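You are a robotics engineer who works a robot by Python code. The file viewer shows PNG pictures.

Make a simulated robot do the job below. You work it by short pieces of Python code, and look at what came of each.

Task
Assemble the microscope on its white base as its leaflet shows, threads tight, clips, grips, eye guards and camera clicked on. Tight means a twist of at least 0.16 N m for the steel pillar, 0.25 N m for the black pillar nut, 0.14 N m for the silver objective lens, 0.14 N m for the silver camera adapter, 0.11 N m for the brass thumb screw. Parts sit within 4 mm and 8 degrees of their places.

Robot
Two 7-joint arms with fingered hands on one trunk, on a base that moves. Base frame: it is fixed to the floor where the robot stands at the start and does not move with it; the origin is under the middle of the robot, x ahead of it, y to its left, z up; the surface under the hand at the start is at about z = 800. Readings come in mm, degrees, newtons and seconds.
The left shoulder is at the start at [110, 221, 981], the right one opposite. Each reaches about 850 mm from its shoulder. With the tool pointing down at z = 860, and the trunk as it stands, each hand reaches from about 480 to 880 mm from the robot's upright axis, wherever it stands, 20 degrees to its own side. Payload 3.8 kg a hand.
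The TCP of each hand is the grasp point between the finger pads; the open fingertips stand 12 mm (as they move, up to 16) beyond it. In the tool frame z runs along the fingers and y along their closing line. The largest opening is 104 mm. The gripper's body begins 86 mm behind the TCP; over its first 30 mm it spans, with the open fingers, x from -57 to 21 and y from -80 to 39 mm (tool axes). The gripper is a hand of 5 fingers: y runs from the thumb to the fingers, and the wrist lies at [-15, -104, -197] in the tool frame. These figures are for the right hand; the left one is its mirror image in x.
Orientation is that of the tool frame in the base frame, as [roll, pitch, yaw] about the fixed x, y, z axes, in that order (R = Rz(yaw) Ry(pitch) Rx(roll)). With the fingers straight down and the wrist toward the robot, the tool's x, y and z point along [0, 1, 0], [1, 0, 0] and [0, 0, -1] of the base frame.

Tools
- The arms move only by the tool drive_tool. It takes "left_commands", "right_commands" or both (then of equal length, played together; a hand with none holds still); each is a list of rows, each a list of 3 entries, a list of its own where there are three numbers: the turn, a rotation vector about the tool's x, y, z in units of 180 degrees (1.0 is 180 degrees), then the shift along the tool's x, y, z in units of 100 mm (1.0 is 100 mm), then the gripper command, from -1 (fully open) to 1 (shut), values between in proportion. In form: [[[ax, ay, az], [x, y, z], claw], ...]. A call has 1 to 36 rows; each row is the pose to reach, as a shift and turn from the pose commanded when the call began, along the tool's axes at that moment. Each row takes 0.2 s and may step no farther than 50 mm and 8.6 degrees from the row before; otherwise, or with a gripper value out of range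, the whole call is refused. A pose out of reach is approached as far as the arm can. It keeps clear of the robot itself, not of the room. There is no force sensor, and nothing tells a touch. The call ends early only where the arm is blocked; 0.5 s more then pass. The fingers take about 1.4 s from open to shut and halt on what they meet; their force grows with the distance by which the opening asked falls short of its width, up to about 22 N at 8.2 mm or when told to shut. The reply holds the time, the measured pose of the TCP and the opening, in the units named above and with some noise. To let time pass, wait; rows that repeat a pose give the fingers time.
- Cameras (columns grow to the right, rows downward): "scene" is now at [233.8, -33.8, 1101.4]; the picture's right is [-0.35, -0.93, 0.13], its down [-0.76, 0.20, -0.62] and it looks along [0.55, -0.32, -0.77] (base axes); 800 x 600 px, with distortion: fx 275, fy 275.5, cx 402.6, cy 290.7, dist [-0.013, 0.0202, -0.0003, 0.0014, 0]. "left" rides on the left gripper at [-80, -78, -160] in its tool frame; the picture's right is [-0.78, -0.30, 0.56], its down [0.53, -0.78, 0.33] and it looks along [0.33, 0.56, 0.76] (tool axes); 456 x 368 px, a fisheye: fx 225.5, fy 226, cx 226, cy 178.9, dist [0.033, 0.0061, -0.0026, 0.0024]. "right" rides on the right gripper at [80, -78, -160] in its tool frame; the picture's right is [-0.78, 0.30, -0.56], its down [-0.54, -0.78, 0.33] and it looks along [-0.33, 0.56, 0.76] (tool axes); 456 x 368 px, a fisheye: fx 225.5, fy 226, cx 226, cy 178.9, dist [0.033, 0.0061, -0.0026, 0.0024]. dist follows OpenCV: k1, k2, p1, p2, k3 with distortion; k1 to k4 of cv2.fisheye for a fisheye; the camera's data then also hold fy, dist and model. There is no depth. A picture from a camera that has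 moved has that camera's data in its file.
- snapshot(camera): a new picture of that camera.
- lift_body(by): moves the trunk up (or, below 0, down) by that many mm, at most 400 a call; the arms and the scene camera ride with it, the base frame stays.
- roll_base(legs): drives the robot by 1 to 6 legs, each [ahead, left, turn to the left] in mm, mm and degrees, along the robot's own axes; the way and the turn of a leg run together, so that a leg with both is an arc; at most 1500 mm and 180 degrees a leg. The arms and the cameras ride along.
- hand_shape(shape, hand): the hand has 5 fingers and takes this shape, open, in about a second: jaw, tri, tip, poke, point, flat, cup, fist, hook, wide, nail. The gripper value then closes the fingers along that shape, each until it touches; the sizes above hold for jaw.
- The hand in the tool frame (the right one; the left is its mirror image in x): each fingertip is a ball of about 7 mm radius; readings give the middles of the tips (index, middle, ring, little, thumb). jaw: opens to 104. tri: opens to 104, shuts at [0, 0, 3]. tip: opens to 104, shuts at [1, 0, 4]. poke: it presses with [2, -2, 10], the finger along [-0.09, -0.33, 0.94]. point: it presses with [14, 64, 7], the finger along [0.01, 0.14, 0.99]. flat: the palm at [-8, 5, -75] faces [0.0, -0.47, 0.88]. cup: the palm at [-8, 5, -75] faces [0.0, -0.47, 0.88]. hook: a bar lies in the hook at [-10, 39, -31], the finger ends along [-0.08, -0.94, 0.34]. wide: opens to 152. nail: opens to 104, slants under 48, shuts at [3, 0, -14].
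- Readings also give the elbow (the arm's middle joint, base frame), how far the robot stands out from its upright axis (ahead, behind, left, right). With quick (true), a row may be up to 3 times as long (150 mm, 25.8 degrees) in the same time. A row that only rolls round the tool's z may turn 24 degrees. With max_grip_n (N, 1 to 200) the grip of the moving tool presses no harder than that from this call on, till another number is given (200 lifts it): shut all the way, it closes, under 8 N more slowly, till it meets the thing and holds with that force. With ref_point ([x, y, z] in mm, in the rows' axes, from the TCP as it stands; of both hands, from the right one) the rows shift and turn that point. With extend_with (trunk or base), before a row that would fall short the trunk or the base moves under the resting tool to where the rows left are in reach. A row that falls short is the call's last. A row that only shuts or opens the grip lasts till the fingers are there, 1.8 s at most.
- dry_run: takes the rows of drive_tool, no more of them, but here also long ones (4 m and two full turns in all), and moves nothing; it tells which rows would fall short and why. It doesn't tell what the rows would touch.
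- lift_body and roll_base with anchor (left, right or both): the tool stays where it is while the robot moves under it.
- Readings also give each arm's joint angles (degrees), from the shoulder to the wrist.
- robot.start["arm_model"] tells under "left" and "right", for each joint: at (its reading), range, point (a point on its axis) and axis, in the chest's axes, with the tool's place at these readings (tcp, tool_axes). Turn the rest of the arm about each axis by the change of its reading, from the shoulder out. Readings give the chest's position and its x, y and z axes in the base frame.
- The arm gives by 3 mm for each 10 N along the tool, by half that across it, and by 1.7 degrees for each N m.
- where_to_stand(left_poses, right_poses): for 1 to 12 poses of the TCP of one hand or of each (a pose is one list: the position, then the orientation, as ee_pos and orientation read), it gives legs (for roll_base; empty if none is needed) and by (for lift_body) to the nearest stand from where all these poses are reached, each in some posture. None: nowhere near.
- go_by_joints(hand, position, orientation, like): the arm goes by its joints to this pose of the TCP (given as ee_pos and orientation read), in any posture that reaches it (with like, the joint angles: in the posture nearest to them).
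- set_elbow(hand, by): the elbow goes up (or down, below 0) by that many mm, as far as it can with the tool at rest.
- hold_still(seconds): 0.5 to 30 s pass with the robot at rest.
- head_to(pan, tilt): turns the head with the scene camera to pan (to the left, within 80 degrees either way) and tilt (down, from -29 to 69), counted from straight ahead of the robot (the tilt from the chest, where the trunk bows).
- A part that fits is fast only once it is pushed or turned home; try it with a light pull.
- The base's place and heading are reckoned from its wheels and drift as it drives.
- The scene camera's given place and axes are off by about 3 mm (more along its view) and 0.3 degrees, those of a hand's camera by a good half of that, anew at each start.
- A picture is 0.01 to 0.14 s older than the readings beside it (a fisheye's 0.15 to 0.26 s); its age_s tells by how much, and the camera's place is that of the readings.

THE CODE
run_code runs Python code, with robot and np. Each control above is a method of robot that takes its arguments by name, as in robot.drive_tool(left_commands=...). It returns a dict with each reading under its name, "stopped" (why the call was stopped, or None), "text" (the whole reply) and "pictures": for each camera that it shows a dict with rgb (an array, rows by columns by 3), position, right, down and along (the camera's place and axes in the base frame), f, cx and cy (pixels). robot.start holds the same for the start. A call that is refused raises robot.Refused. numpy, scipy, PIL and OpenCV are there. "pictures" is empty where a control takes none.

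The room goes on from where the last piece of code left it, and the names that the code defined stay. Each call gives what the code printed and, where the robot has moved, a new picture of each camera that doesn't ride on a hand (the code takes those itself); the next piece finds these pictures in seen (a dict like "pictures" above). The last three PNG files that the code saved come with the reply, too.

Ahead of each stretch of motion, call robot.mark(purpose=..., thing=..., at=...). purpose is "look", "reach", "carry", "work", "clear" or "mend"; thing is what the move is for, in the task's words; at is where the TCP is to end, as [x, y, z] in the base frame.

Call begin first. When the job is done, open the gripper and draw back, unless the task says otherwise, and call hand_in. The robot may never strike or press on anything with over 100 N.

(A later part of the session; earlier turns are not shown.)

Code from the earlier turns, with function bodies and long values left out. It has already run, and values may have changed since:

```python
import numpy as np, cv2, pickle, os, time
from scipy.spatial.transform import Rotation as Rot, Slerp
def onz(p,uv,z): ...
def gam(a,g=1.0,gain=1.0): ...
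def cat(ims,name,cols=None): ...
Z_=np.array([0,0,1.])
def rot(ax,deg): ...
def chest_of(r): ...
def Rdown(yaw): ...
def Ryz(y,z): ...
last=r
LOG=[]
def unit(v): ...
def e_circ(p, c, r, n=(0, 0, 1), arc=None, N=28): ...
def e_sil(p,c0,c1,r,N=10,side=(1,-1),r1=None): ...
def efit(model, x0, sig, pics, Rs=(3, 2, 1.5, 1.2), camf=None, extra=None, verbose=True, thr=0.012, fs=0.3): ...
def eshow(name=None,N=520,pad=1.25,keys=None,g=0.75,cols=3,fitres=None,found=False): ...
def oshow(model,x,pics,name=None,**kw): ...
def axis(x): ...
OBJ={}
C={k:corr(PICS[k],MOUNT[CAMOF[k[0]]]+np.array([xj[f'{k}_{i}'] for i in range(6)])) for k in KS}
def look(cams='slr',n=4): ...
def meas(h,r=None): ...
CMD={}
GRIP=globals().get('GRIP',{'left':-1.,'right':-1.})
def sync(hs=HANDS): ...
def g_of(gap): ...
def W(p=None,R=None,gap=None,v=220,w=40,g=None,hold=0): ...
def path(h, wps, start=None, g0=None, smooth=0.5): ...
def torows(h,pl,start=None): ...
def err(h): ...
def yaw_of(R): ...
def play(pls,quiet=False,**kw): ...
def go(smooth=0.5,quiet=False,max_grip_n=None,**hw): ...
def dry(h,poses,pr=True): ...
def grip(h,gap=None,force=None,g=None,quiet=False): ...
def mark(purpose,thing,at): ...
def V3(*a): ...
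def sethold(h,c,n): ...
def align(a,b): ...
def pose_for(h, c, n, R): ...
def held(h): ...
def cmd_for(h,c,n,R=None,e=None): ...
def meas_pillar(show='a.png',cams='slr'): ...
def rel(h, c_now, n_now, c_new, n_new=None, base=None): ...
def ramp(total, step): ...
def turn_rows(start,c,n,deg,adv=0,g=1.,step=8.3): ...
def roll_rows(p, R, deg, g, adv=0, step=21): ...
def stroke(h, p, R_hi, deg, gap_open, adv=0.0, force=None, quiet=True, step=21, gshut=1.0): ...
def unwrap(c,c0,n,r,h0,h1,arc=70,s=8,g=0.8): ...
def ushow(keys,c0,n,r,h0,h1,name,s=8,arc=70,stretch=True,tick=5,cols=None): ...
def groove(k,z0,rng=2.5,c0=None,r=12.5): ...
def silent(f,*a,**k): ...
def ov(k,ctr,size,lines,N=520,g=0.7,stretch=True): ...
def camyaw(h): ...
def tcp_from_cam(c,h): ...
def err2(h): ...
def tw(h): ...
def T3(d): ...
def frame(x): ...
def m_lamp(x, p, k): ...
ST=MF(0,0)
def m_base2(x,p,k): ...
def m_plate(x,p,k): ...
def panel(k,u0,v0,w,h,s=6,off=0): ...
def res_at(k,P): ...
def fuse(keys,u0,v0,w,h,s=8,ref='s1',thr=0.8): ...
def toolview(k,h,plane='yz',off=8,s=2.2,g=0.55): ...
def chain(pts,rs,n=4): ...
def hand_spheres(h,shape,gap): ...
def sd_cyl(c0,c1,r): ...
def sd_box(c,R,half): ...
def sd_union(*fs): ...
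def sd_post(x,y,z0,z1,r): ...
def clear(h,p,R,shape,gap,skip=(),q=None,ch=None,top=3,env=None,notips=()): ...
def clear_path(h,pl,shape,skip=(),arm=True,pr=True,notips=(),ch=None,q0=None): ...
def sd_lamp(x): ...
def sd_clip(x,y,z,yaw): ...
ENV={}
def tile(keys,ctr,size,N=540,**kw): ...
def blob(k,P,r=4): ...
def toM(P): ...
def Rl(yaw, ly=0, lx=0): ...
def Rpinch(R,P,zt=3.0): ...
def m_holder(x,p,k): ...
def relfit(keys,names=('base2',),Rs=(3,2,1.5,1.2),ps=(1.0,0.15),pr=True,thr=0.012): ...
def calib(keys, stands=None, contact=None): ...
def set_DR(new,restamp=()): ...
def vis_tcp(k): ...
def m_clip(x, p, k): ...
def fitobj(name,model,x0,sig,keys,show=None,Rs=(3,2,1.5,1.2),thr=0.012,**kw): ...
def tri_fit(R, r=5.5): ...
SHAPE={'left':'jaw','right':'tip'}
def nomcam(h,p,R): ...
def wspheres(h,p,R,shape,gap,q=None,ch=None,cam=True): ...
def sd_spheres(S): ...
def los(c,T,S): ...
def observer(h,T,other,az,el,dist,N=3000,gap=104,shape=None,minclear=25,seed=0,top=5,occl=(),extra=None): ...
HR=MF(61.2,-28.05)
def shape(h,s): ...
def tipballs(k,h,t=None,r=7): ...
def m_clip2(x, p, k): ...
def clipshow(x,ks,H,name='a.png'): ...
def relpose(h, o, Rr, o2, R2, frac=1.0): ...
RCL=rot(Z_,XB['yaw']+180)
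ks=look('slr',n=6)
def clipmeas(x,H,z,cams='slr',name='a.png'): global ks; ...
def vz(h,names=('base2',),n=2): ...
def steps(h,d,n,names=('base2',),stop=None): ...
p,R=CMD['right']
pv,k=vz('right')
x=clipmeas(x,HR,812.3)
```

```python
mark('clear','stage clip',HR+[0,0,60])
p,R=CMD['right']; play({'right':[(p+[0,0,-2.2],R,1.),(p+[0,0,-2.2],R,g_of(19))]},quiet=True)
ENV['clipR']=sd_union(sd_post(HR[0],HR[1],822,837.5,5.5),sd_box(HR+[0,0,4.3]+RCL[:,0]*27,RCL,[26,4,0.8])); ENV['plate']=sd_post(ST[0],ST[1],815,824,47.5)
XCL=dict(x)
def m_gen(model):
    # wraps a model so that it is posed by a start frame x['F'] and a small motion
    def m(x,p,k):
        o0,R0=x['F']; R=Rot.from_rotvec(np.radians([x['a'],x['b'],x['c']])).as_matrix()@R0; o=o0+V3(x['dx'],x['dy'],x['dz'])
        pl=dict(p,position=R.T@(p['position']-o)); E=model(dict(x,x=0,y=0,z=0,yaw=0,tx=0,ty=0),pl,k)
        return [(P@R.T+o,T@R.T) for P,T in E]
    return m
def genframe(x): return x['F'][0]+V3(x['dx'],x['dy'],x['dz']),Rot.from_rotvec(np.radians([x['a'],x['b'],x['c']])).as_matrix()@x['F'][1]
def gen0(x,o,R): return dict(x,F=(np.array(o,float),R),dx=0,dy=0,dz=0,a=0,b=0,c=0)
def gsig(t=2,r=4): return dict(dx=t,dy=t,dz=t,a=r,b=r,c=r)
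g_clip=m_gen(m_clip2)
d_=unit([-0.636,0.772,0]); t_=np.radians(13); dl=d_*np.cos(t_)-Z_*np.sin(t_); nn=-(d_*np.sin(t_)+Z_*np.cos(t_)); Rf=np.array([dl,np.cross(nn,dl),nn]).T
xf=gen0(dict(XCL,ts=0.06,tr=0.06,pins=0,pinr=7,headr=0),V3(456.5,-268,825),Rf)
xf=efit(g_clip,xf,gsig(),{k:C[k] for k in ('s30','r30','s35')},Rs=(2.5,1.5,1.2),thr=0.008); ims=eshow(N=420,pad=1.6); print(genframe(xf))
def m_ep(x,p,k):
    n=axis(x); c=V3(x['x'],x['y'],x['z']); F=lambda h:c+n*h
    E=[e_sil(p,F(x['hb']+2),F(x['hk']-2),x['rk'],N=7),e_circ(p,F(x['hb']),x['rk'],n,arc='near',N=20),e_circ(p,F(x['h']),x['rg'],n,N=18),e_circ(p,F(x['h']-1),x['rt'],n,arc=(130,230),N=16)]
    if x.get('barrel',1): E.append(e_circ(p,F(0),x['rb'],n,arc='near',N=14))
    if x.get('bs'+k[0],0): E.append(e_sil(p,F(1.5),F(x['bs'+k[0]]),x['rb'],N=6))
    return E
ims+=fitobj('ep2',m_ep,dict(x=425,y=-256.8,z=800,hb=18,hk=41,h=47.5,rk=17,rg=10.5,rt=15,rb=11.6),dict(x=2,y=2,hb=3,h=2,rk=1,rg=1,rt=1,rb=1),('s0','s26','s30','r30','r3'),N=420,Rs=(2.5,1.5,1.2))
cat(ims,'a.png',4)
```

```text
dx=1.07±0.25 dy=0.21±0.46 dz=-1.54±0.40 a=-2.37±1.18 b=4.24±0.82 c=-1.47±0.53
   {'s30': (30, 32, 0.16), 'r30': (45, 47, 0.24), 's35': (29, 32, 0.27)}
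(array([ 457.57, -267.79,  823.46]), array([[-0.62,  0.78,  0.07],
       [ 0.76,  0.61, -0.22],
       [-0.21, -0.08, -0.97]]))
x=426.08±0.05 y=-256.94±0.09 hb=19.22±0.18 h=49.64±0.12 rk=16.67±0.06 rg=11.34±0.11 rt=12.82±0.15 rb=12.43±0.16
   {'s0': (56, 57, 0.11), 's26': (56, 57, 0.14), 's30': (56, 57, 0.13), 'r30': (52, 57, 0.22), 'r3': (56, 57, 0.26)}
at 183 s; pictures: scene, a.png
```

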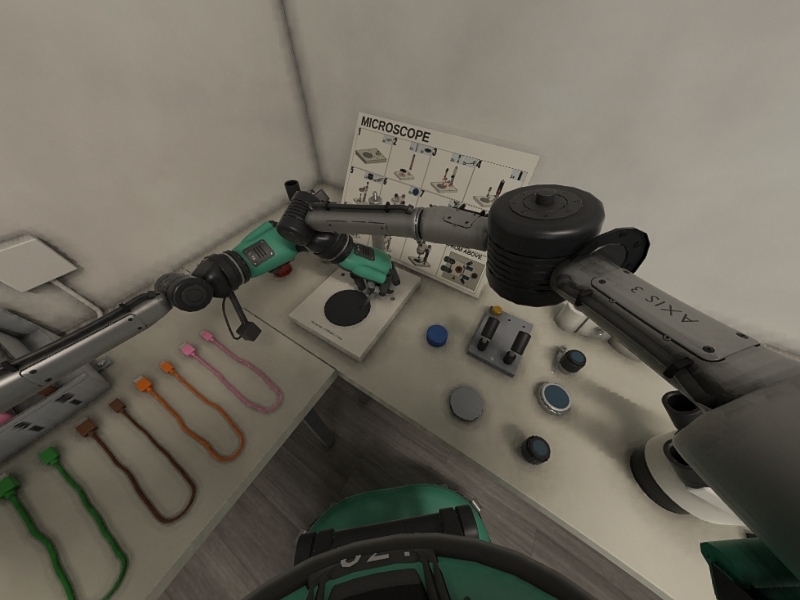

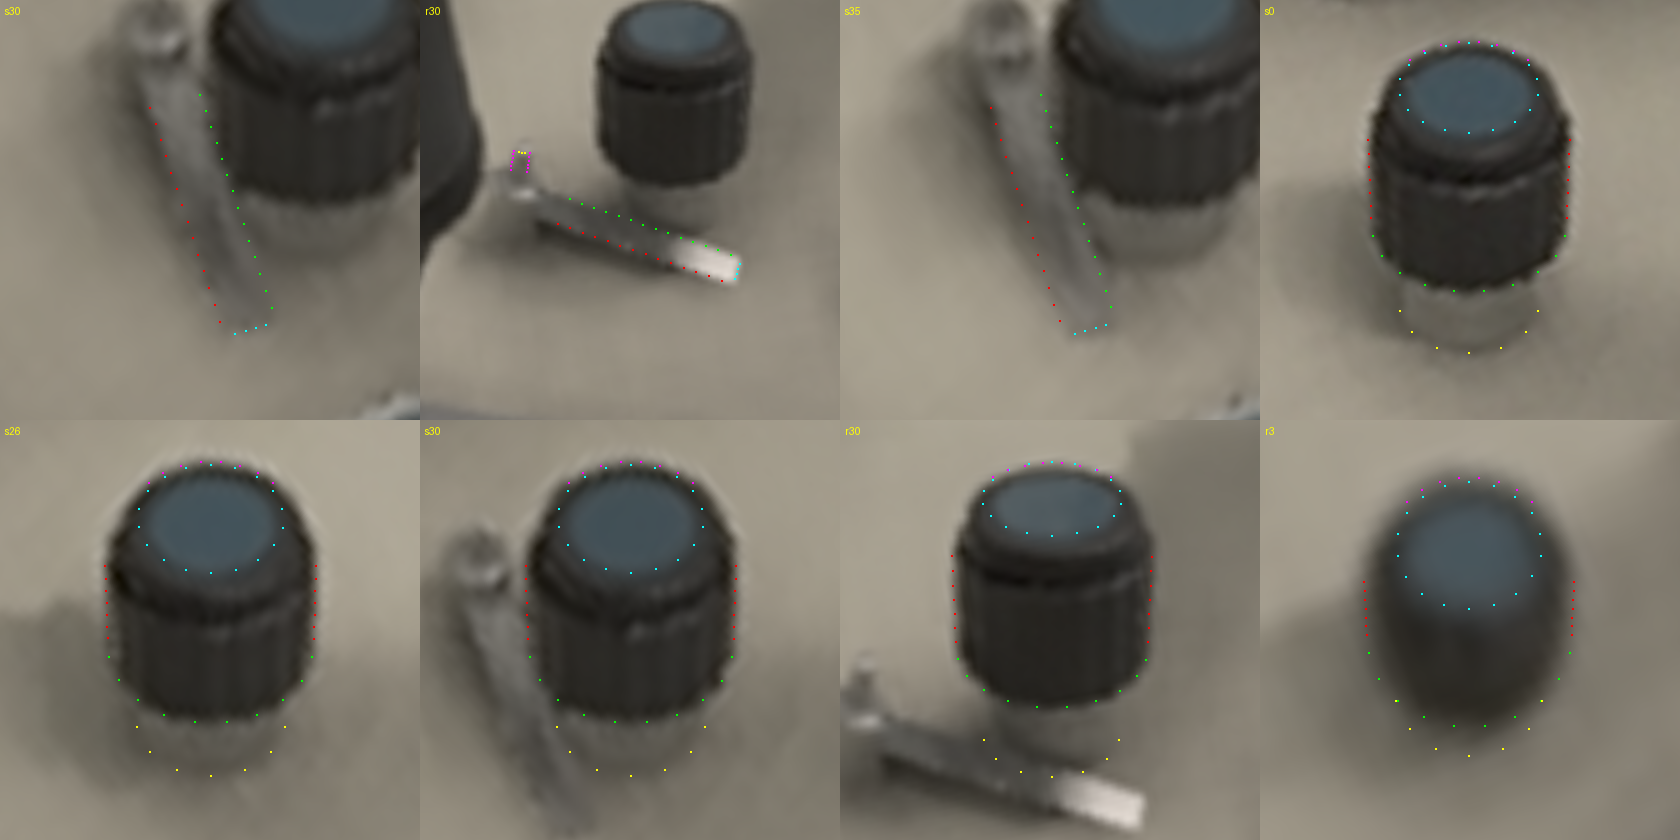

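```python
ENV['ep2']=sd_union(sd_post(426.1,-256.9,800,820,12),sd_post(426.1,-256.9,819,842,16.8),sd_post(426.1,-256.9,840,849,14.5))
ad=unit([442.4-512.3,-428.1+325.2,0]); RA=np.array([ad,np.cross(Z_,ad),Z_]).T; AB=V3(512.3,-325.2,800)
ENV['arm']=sd_union(sd_post(512.3,-325.2,800,860,22),sd_post(442.4,-428.1,800,822,46),sd_box(AB+ad*47+[0,0,25],RA,[27,20,26]),sd_cyl(AB+ad*47+[0,0,31]-RA[:,1]*32,AB+ad*47+[0,0,31]+RA[:,1]*32,7))
FO,FR=genframe(xf)
def clip_sd(o,R): return sd_box(o+R@V3(29,0,14.3),R,[23.5,4,0.8])
def grasp_on_clip(o,R,side,theta,ly=0,lx=0,zc=16.5):
    # side=+1: from the pin side (tool z = +n); -1: from the top. theta: thumb's azimuth from the leaf about the tool's z
    z=side*R[:,2]; y=-(rot(z,theta)@R[:,0]); Rt0=Ryz(y,z); Rt=Rt0@rot([0,1,0],-ly)@rot([1,0,0],-lx)
    Q=align(z,-Z_); g_,off,dz=tri_fit(Q@Rt,5.3); return o+R[:,2]*zc+Q.T@off,Rt,g_
out=[]; chn=chest_of(last); q0=np.array(LOG[-1]['right_joint angles'])
for th in (-76,-70,-64,64,70,76):
    for ly in (-15,-10,-5,0,5,10,15):
        for lx in (-10,-5,0,5,10):
            p,R,g_=grasp_on_clip(FO,FR,1,th,ly,lx); S,N=hand_spheres('right','tri',g_+7); zb=((S[:,:3]@R.T+p)[:,2]-S[:,3]).min(); p=p-R[:,2]*(800.6-zb) 
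            zc=(FR.T@(p+R[:,2]*3.7-FO))[2]
            a=clear('right',p,R,'tri',g_+7,skip=('desk',),top=2); b=clear('right',p,R,'tri',g_,env={'leaf':clip_sd(FO,FR)},top=1)[0]
            out.append((a[0][0],th,ly,lx,round(yaw_of(R)),round(zc,1),a,b))
for o in sorted(out,key=lambda o:-o[0])[:14]: print(o)
print([o for o in out if o[2]==0 and o[3]==0])
```

```text
(-2.5, -76, -10, -10, 24, np.float64(13.4), [(-2.5, 'ep2', 'thumb'), (-2.0, 'arm', 'little')], (0.0, 'leaf', 'tipI'))
(-2.7, -76, -15, 5, 24, np.float64(16.5), [(-2.7, 'arm', 'little'), (-0.4, 'head', 'cam')], (-0.4, 'leaf', 'tipI'))
(-3.1, -76, -10, 0, 24, np.float64(15.7), [(-3.1, 'ep2', 'thumb'), (-0.4, 'arm', 'little')], (-0.4, 'leaf', 'tipI'))
(-3.1, -70, -15, 5, 18, np.float64(16.3), [(-3.1, 'ep2', 'thumb'), (-0.2, 'arm', 'little')], (0.2, 'leaf', 'tipI'))
(-3.2, -70, -15, 0, 19, np.float64(15.7), [(-3.2, 'arm', 'little'), (-3.2, 'ep2', 'thumb')], (0.2, 'leaf', 'tipI'))
(-3.4, -76, -10, -5, 24, np.float64(14.6), [(-3.4, 'ep2', 'thumb'), (-1.5, 'arm', 'little')], (-0.3, 'leaf', 'tipI'))
(-3.4, 64, 15, 10, -115, np.float64(12.5), [(-3.4, 'ep2', 'ring'), (12.6, 'lamp2', 'wrist')], (1.1, 'leaf', 'tipT'))
(-3.7, 70, 15, 10, -121, np.float64(12.7), [(-3.7, 'ep2', 'ring'), (18.9, 'lamp2', 'palm')], (0.8, 'leaf', 'tipM'))
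(-3.9, -76, -10, 5, 25, np.float64(16.7), [(-3.9, 'head', 'cam'), (-3.0, 'ep2', 'thumb')], (-0.5, 'leaf', 'tipI'))
(-3.9, 76, 15, 10, -127, np.float64(13.0), [(-3.9, 'ep2', 'ring'), (21.4, 'leaflet', 'cam')], (0.2, 'leaf', 'tipM'))
(-4.4, 64, 15, 5, -116, np.float64(13.7), [(-4.4, 'ep2', 'ring'), (20.4, 'lamp2', 'wrist')], (0.7, 'leaf', 'tipT'))
(-4.6, -76, -15, 0, 24, np.float64(15.4), [(-4.6, 'arm', 'little'), (-0.4, 'ep2', 'thumb')], (-0.4, 'leaf', 'tipI'))
(-4.9, -70, -10, -10, 18, np.float64(13.7), [(-4.9, 'ep2', 'thumb'), (-3.6, 'arm', 'little')], (0.6, 'leaf', 'tipI'))
(-5.0, -76, -5, -10, 23, np.float64(12.6), [(-5.0, 'ep2', 'thumb'), (2.9, 'arm', 'little')], (0.1, 'leaf', 'tipI'))
[(-9.0, -76, 0, 0, 24, np.float64(14.2), [(-9.0, 'ep2', 'thumb'), (9.1, 'arm', 'little')], (-0.5, 'leaf', 'tipI')), (-11.9, -70, 0, 0, 19, np.float64(14.4), [(-11.9, 'ep2', 'thumb'), (9.3, 'arm', 'little')], (0.2, 'leaf', 'tipI')), (-14.3, -64, 0, 0, 13, np.float64(14.7), [(-14.3, 'ep2', 'thumb'), (6.4, 'head', 'wrist')], (0.1, 'leaf', 'tipT')), (-13.3, 64, 0, 0, -116, np.float64(14.8), [(-13.3, 'ep2', 'ring'), (2.0, 'lamp2', 'wrist')], (0.1, 'leaf', 'tipT')), (-13.4, 70, 0, 0, -122, np.float64(15.1), [(-13.4, 'ep2', 'ring'), (4.4, 'lamp2', 'wrist')], (0.2, 'leaf', 'tipM')), (-12.4, 76, 0, 0, -128, np.float64(15.4), [(-12.4, 'ep2', 'ring'), (8.2, 'lamp2', 'wrist')], (-0.4, 'leaf', 'tipM'))]
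at 183 s; pictures: none, as the robot has not moved
```

```python
relfit(['s26'],names=('base2','blue1','cam','sleeve','lamp1','holder','ep2'))
ims=[ov(k,V3(255,-280,885),260,[],N=600,g=0.7) for k in ('s0','s26','r0','r1','r3','r30')]
cat(ims,'a.png',3)
```

```text
s26 [ 0.29  0.15  0.06  0.   -0.03  0.01] n 361 / 418 med 0.11
at 183 s; pictures: a.png
```

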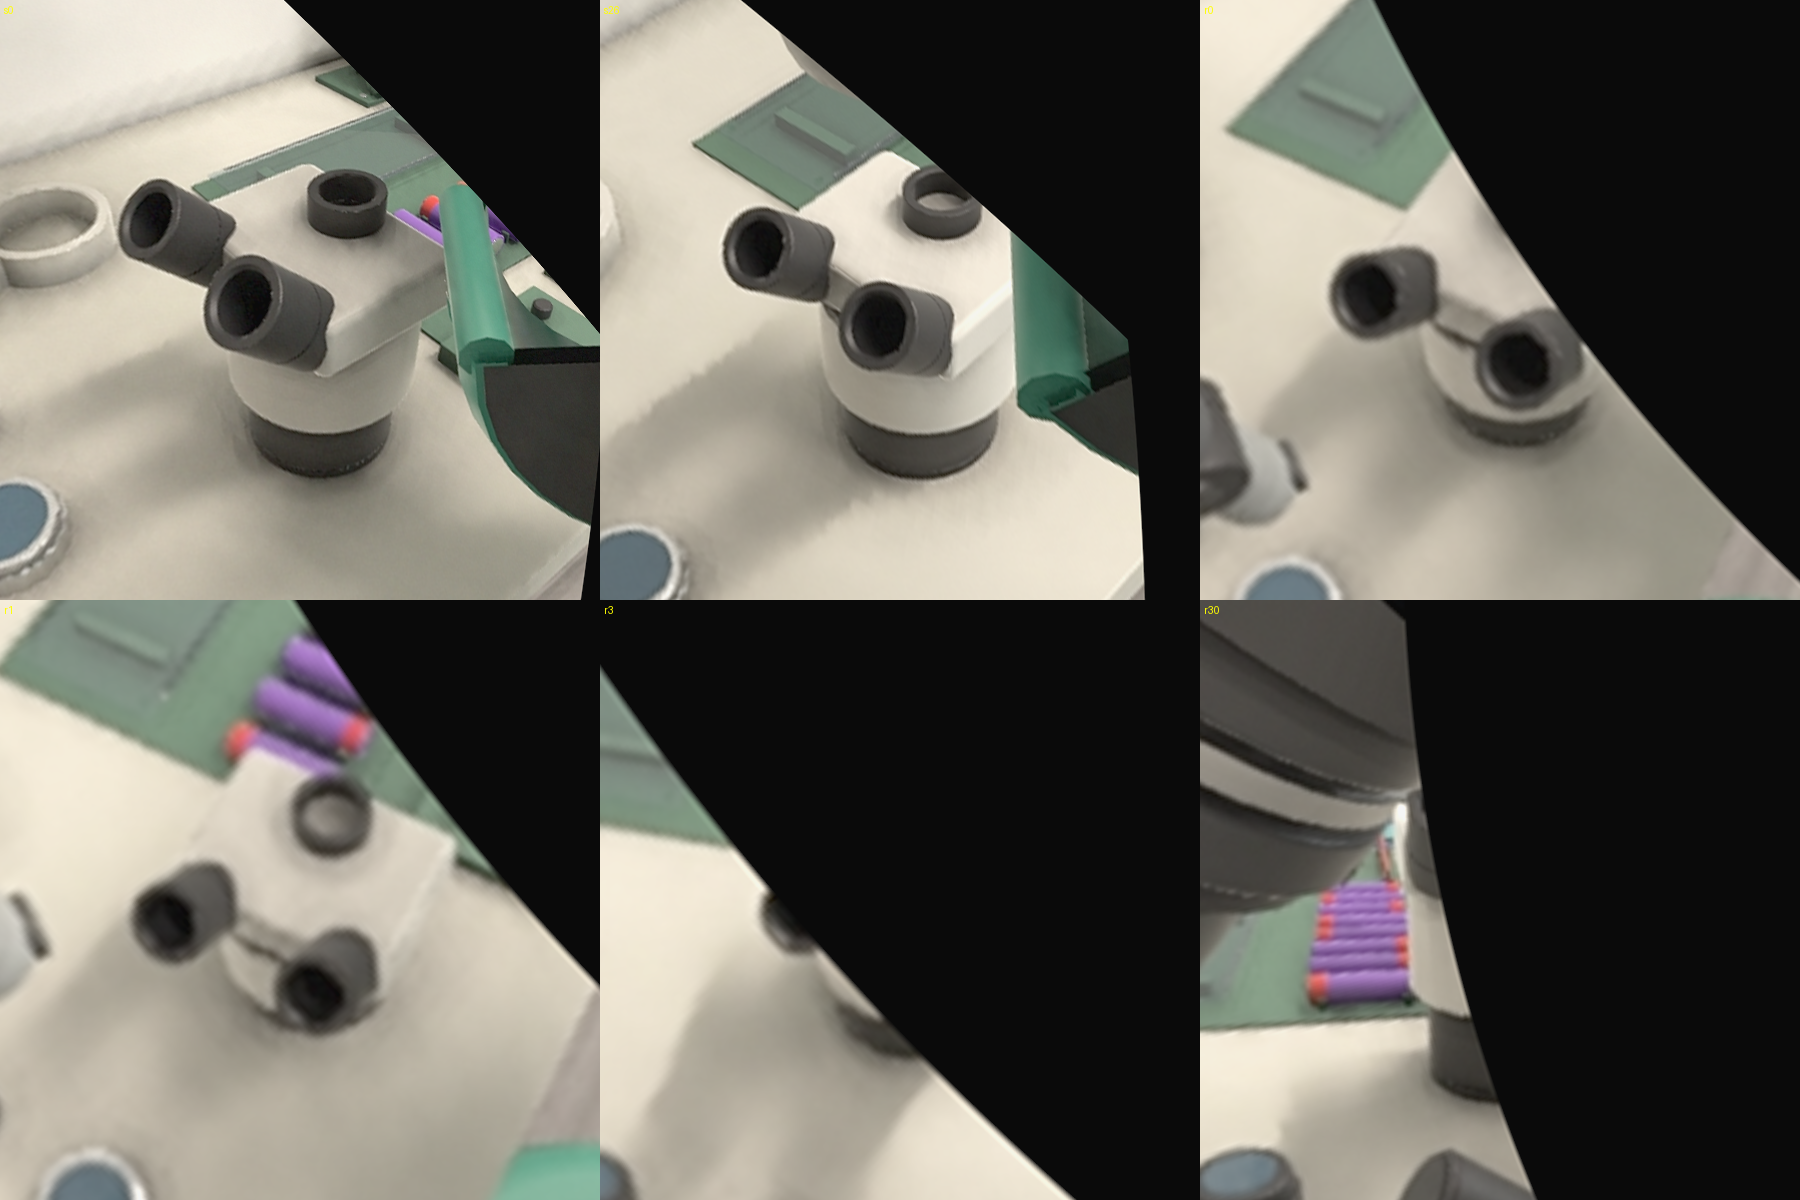

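```python
print('port',T3(dict(s0=(347,187),s26=(341,186),r1=(333,209)))); print('tubeA',T3(dict(s0=(149,218),s26=(158,245),r0=(166,294),r1=(166,319)))); print('tubeB',T3(dict(s0=(244,303),s26=(276,325),r0=(316,364),r1=(311,394))))
print('box',T3(dict(s26=(286,151),r1=(253,146),s0=(312,163))),onz(ov.q['r1'],(457,247),918),onz(ov.q['s0'],(328,374),897))
print('foot',onz(ov.q['s0'],(320,477),800),onz(ov.q['s26'],(320,479),800),onz(ov.q['r0'],(318,443),800))
def m_head(x,p,k):
    o,Rr=frame(x); F=lambda u,v,w=0:o+Rr@V3(u,v,w); a,b,n=Rr.T; te=np.radians(x['te']); d=a*np.cos(te)+n*np.sin(te); E=[]; on=lambda s:x.get(s+k,x.get(s+k[0],x.get(s,1)))
    if on('nose'): E+=[e_circ(p,F(0,0),x['nr'],n,arc='near',N=30),e_sil(p,F(0,0,2),F(0,0,x.get('nv',14)),x['nr'],N=4)]
    if on('body'): E+=[e_circ(p,F(0,0,x['nh']),x['br'],n,arc=(-45,45),N=24)]
    if on('tubes'):
        for s in (1,-1):
            c=F(x['tu'],s*x['tv'],x['tz']); E+=[e_sil(p,c-d*2,c-d*20,x['tr'],N=6)]
            if (p['position']-c)@d>0: E+=[e_circ(p,c,x['tr'],d,arc='far',N=24)]+([e_circ(p,c,x['ti'],d,N=16)] if on('bore') else [])
            else: E+=[e_circ(p,c,x['tr'],d,arc='near',N=24)]
    if on('port'):
        c=F(x['pu'],0,x['pz']); E+=[e_circ(p,c,x['pr'],n,arc='far',N=24),e_circ(p,c-n*x['ph'],x['pr'],n,arc='near',N=20)]+([e_circ(p,c,x['pi'],n,N=16)] if on('bore') else [])
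    return E
hx=dict(x=246,y=-283,z=800,yaw=43,nr=37.5,nh=38,br=45,tu=61,tv=32.5,tz=137.5,te=45,tr=17.5,ti=11.8,pu=-11,pz=135,ph=15,pr=17,pi=12.5,tx=0,ty=0)
oshow(m_head,hx,{k:C[k] for k in ('s0','s26','r0','r1')},'a.png',N=450,cols=4,pad=1.2)
```

```text
port (array([ 236.77, -290.1 ,  939.95]), [[-1.5, -0.5], [0.0, 1.3], [1.3, -1.4]])
tubeA (array([ 314.47, -266.1 ,  936.53]), [[0.4, -0.4], [-2.0, 0.6], [-1.0, 0.8], [2.6, -1.3]])
tubeB (array([ 270.3 , -218.53,  935.45]), [[-1.7, -0.2], [0.3, 0.2], [-2.1, 2.2], [3.0, -2.6]])
box (array([ 254.94, -341.2 ,  920.41]), [[0.4, -1.0], [1.7, -1.0], [-2.2, 1.3]]) [ 189.57 -267.1   918.  ] [ 239.77 -223.37  897.  ]
foot [ 242.25 -244.56  800.  ] [ 249.18 -244.56  800.  ] [ 255.83 -249.21  800.  ]
at 183 s; pictures: a.png
```

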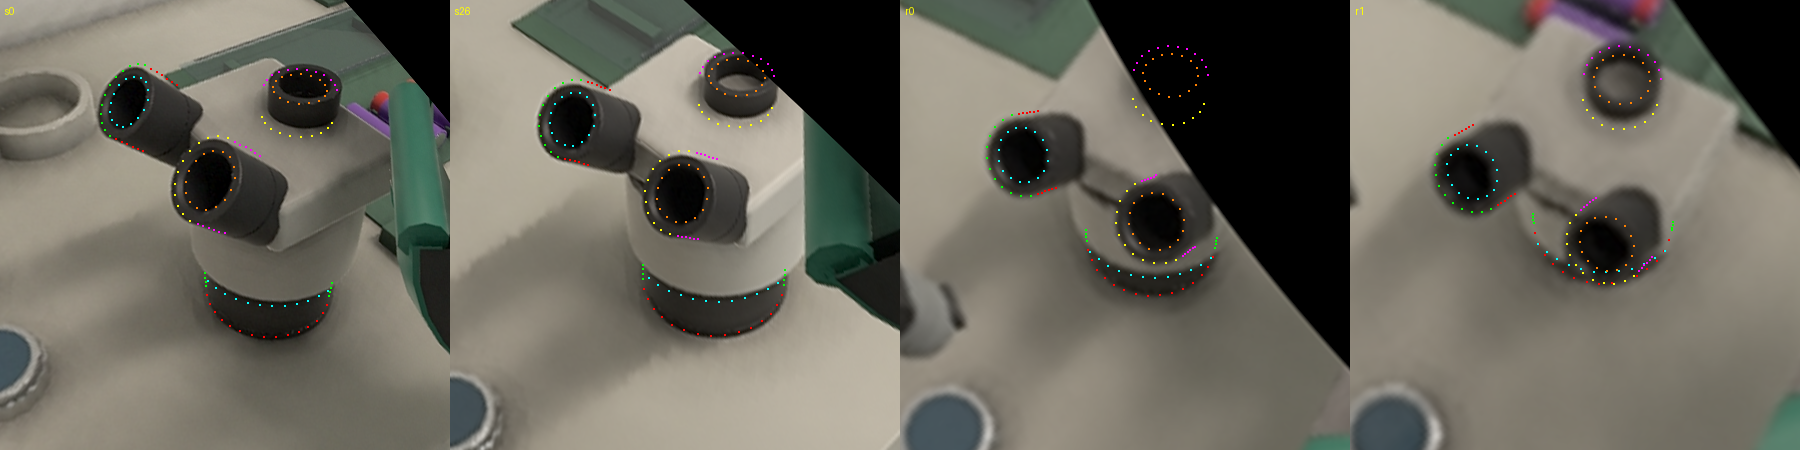

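```python
import inspect
names=[n for n,v in list(globals().items()) if callable(v) and getattr(v,'__module__',None) not in ('numpy','builtins') and hasattr(v,'__code__')]
ks=look('slr',4); print(ks)
from PIL import Image
Image.fromarray(np.uint8(np.clip(gam(C[ks[0]]['rgb'],0.7),0,255))).resize((1600,1200),Image.LANCZOS).save('a.png')
cat([np.uint8(np.clip(gam(C[k]['rgb'],0.7),0,255)) for k in ks[1:]],'b.png')
print(list(C[ks[0]].keys()))
print(CMD,GRIP,SHAPE)
print([k for k in last.keys()])
print(last['text'])
print(OBJ.keys(), OBJ['base2'])
```

```text
['s56', 'l56', 'r56']
['position', 'right', 'down', 'along', 'f', 'cx', 'cy', 'fy', 'dist', 'model', 'age_s', 'rgb', 'dr', 'read', 'lin']
{'left': (array([776.83, 190.97, 892.44]), array([[ 0.66,  0.11,  0.74],
       [ 0.44, -0.86, -0.27],
       [ 0.61,  0.5 , -0.62]])), 'right': (array([679.87,  53.26, 833.21]), array([[ 0.99, -0.13,  0.01],
       [-0.13, -0.99,  0.02],
       [ 0.01, -0.02, -1.  ]]))} {'left': 0.3076923076923077, 'right': 0.6346153846153846} {'left': 'tri', 'right': 'tri'}
['stopped', 'text', 't', 'left_ee_pos', 'left_orientation', 'left_finger_gap', 'left_shape', 'left_fingertips', 'left_joint angles', 'left_elbow', 'right_ee_pos', 'right_orientation', 'right_finger_gap', 'right_shape', 'right_fingertips', 'right_joint angles', 'right_elbow', "right joints allow a turn about the tool's z of", 'trunk travel left (down, up)', 'robot x, y, heading', 'stands out', 'chest position', 'chest axes', 'head pan, tilt', 'pictures']
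t: 183.3
left_ee_pos: [777.1, 191.5, 894.1]
left_orientation: [140.8, -37.0, 33.3]
left_finger_gap: 33.4
left_shape: tri
left_fingertips: [[-9.0, 25.3, 3.7], [8.8, 25.6, 3.8], [24.5, -7.1, -55.0], [36.1, -7.1, -61.0], [-0.1, -25.3, 3.3]]
left_joint angles: [43.2, 55.1, -53.6, 101.8, 77.8, -6.3, -55.7]
left_elbow: [385.8, 560.0, 1016.1]
right_ee_pos: [680.2, 54.7, 836.2]
right_orientation: [-178.9, -0.3, -7.5]
right_finger_gap: 20.9
right_shape: tri
right_fingertips: [[8.9, 18.6, 4.0], [-8.4, 18.9, 3.4], [-25.4, -7.8, -56.4], [-36.0, -8.1, -63.5], [-0.1, -17.8, 2.5]]
right_joint angles: [88.5, -3.0, -99.7, 57.0, 69.5, -108.7, 149.8]
right_elbow: [459.8, -80.5, 1108.9]
right joints allow a turn about the tool's z of: [40.0, -140.0]
trunk travel left (down, up): [-234.0, 222.0]
robot x, y, heading: [158.7, 141.1, -7.8]
stands out: [633.0, 368.0, 525.0, 346.0]
chest position: [163.5, 136.3, 1162.7]
chest axes: [[0.9825, -0.1345, -0.1288], [0.1356, 0.9908, -0.0001], [0.1277, -0.0174, 0.9917]]
head pan, tilt: [-8.0, 42.0]
dict_keys(['pillar', 'plate', 'blue1', 'blue2', 'cam', 'sleeve', 'base', 'lamp1', 'lamp2', 'base2', 'holder', 'screw', 'clip2', 'clip1', 'ep2']) (<function m_base2 at 0x7f5cb827fb00>, {'x': 683.1942205523419, 'y': 88.3425260725583, 'z': 821.7748551318002, 'yaw': -46.58490164083788, 'L': 235.4678055055541, 'W': 180.67465418162104, 'su': -37.55959402270853, 'sr': 47.454426098963125, 'lu': 30.5084239628218, 'lv': 68.09194717991039, 'lr': 4.605515532418764, 'pu': 82.78005032407785, 'br': 21.3, 'bh': 10, 'rec': 0}, {'x': 3, 'y': 3, 'z': 3, 'yaw': 1, 'L': 3, 'W': 3, 'su': 3, 'sr': 2, 'lu': 2, 'lv': 2, 'lr': 1, 'pu': 3, 'br': 2, 'bh': 2}, ('s0', 's1', 's2', 'l0', 'l1', 'r0', 'r1'))
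at 183 s; pictures: a.png, b.png
```

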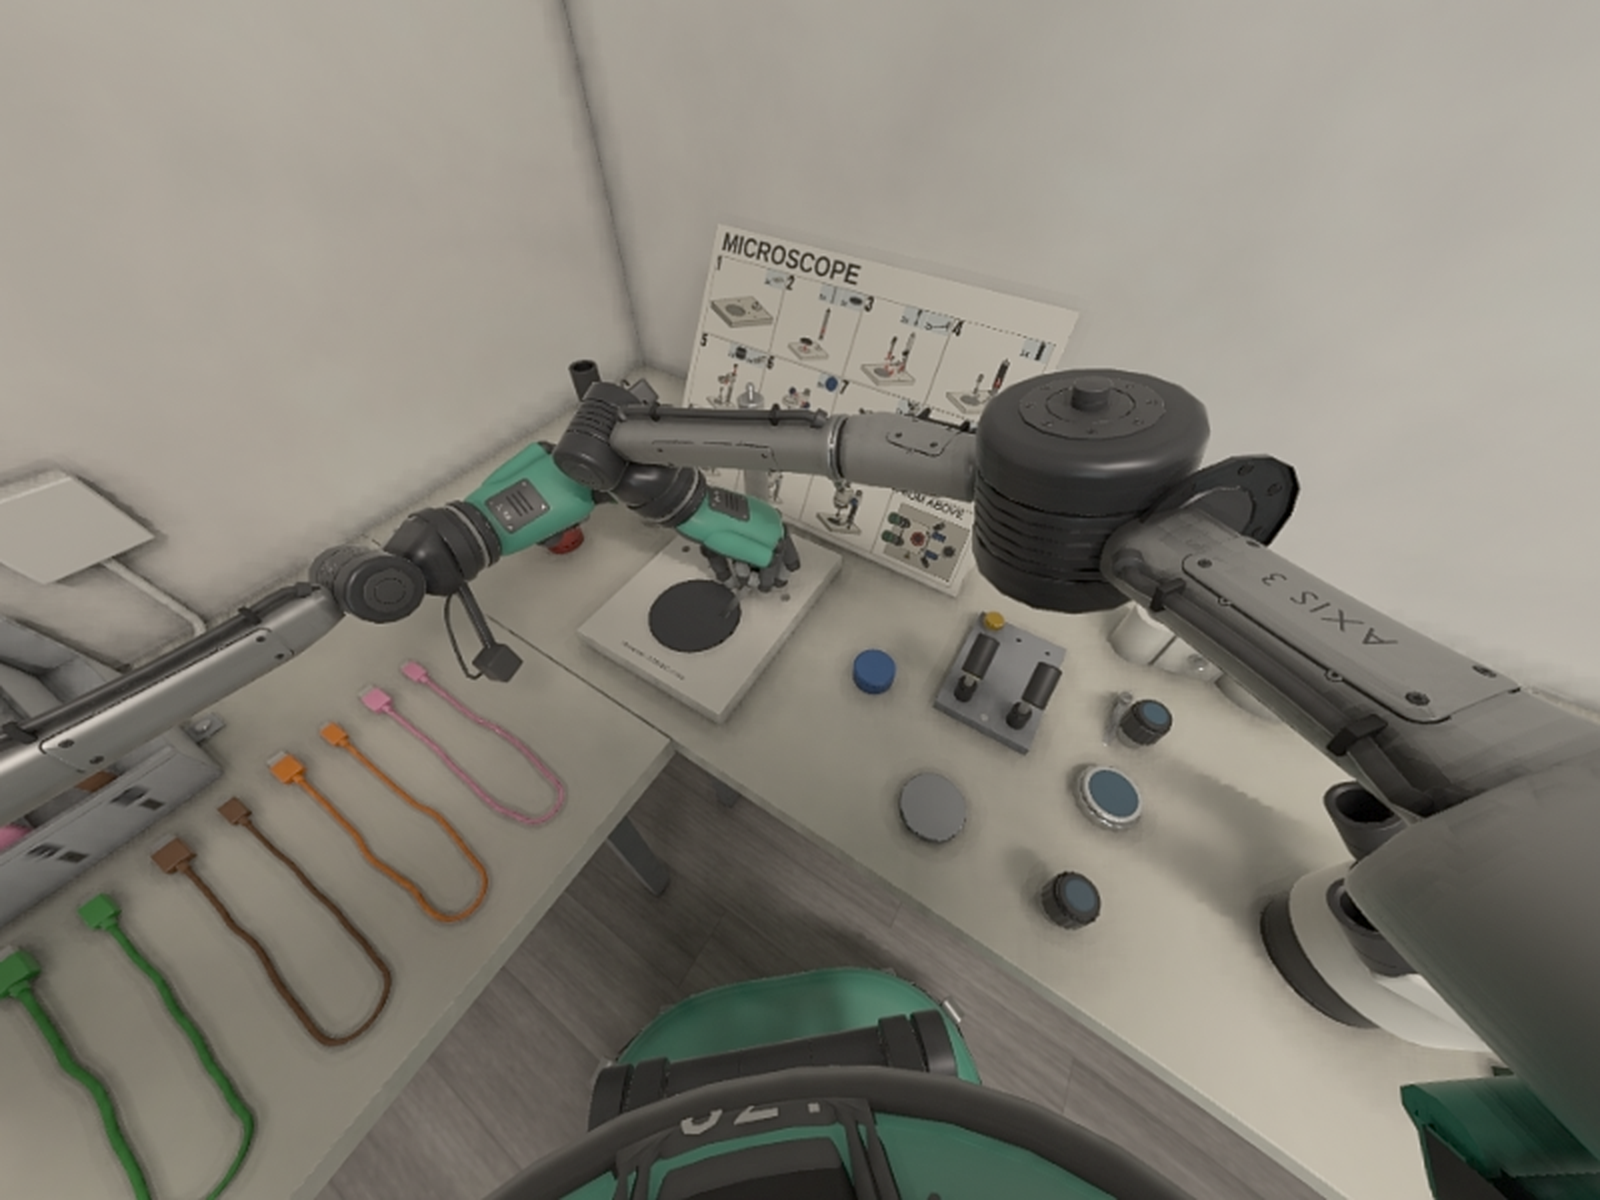

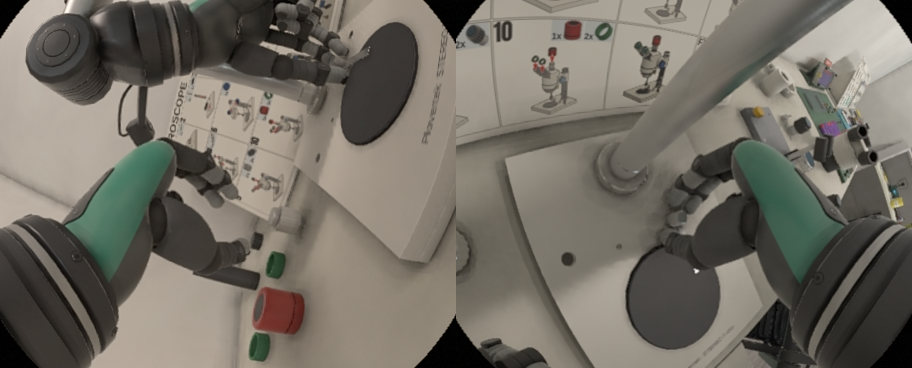

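```python
import sys,dis
print(sys.version)
def dec(f,ind=''):
    co=f.__code__ if hasattr(f,'__code__') else f
    S=[];out=[];kw=None;cur=None
    def pop():
        return S.pop() if S else '?'
    def popn(n):
        return [pop() for _ in range(n)][::-1]
    for i in dis.get_instructions(co):
        o=i.opname;a=i.argval
        if i.is_jump_target: out.append('@%d'%i.offset)
        if o in('RESUME','PRECALL','NOP','CACHE','MAKE_CELL','COPY_FREE_VARS','PUSH_NULL','EXTENDED_ARG','GET_ITER','END_FOR','RETURN_GENERATOR'): continue
        if o in('LOAD_FAST','LOAD_GLOBAL','LOAD_DEREF','LOAD_NAME','LOAD_CLOSURE','LOAD_FAST_CHECK','LOAD_FAST_AND_CLEAR'): S.append(str(a))
        elif o=='LOAD_CONST': S.append('{'+dec(a)+'}' if hasattr(a,'co_code') else repr(a))
        elif o in('LOAD_ATTR','LOAD_METHOD'): S.append(pop()+'.'+a)
        elif o=='BINARY_OP': b=pop();c=pop();S.append('('+c+i.argrepr+b+')')
        elif o=='COMPARE_OP': b=pop();c=pop();S.append(c+i.argrepr+b)
        elif o in('IS_OP','CONTAINS_OP'): b=pop();c=pop();S.append(c+(' not' if i.arg else '')+(' is ' if o=='IS_OP' else ' in ')+b)
        elif o=='BINARY_SUBSCR': b=pop();S.append(pop()+'['+b+']')
        elif o=='BINARY_SLICE': b=pop();c=pop();S.append(pop()+'['+c+':'+b+']')
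        elif o=='BUILD_SLICE': S.append(':'.join('' if x=='None' else x for x in popn(a)))
        elif o=='KW_NAMES': kw=co.co_consts[i.arg]
        elif o=='CALL':
            ar=popn(a)
            if kw: ar=ar[:-len(kw)]+[k+'='+v for k,v in zip(kw,ar[-len(kw):])];kw=None
            S.append(pop()+'('+','.join(ar)+')')
        elif o in('BUILD_TUPLE','BUILD_LIST'): S.append(('(%s)' if o=='BUILD_TUPLE' else '[%s]')%','.join(popn(a)))
        elif o=='BUILD_MAP': S.append('{'+','.join(popn(2*a))+'}')
        elif o=='LIST_EXTEND': b=pop();S.append(pop()+'+'+b)
        elif o=='UNARY_NEGATIVE': S.append('-'+pop())
        elif o=='UNARY_NOT': S.append('not '+pop())
        elif o.startswith('STORE_') and o not in('STORE_SUBSCR','STORE_ATTR','STORE_SLICE'): out.append(str(a)+'='+pop())
        elif o=='STORE_SUBSCR': b=pop();c=pop();out.append(c+'['+b+']='+pop())
        elif o=='UNPACK_SEQUENCE': b=pop();S.extend([b+'#0']+['#%d'%k for k in range(1,a)]);S[-a:]=S[-a:][::-1]
        elif o=='POP_TOP': out.append(pop())
        elif o=='RETURN_VALUE': out.append('return '+pop())
        elif o=='RETURN_CONST': out.append('return '+repr(a))
        elif 'POP_JUMP' in o: out.append('if_'+o.split('IF_')[1].lower()+'('+pop()+')>%d'%a)
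        elif o=='FOR_ITER': S.append('next('+pop()+')')
        elif 'JUMP' in o: out.append('>%d'%a)
        elif o=='MAKE_FUNCTION':
            b=pop();popn(bin(i.arg).count('1'));S.append(b)
        elif o=='LIST_APPEND': out.append('app '+pop())
        elif o=='COPY': S.append(S[-a] if len(S)>=a else '?')
        elif o=='SWAP':
            if len(S)>=a: S[-1],S[-a]=S[-a],S[-1]
        else: out.append(o)
    return '; '.join(out)
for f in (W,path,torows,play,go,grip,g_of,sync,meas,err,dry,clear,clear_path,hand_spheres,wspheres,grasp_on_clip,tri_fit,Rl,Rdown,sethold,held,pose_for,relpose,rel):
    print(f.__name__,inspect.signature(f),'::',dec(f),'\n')
```

```text
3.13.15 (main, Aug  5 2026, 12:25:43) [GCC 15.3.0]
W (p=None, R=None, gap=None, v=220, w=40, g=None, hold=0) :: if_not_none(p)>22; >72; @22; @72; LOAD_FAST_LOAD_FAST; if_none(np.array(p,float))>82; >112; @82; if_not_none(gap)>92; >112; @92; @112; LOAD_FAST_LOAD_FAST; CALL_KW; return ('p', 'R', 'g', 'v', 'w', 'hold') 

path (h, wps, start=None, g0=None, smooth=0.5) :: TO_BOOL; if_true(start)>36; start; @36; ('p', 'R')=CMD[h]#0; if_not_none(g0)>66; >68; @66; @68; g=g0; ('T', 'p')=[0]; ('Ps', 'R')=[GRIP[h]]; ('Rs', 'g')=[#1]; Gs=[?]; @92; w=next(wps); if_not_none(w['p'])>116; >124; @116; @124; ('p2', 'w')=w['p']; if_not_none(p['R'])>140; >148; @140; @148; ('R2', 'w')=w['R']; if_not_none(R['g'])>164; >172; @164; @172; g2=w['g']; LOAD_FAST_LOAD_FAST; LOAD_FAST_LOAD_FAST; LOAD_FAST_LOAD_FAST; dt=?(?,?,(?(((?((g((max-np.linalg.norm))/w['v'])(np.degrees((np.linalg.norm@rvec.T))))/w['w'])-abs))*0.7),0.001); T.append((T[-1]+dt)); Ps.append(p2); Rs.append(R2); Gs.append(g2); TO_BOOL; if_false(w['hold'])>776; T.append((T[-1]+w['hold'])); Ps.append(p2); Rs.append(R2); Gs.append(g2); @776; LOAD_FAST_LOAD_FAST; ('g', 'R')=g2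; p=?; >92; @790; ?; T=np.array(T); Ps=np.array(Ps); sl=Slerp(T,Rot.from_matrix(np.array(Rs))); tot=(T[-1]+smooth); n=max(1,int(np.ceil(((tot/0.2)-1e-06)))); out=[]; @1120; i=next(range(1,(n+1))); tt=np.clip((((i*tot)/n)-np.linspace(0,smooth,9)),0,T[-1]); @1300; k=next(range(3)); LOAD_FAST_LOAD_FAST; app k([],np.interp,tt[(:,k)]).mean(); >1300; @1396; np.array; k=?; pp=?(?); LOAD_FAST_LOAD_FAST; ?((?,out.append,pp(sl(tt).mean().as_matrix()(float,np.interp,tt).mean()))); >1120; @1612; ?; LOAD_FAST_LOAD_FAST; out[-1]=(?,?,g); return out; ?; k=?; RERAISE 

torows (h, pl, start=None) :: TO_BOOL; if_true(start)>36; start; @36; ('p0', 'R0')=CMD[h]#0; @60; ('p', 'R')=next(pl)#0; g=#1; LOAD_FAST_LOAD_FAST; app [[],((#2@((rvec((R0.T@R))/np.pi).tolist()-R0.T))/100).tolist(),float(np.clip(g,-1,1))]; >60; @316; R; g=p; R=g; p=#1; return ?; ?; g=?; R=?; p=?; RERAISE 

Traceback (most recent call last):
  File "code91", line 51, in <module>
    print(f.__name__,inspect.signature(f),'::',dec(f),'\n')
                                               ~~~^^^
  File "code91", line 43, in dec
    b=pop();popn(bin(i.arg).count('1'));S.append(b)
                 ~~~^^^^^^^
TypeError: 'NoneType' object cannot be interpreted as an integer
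at 183 s; pictures: none, as the robot has not moved
```

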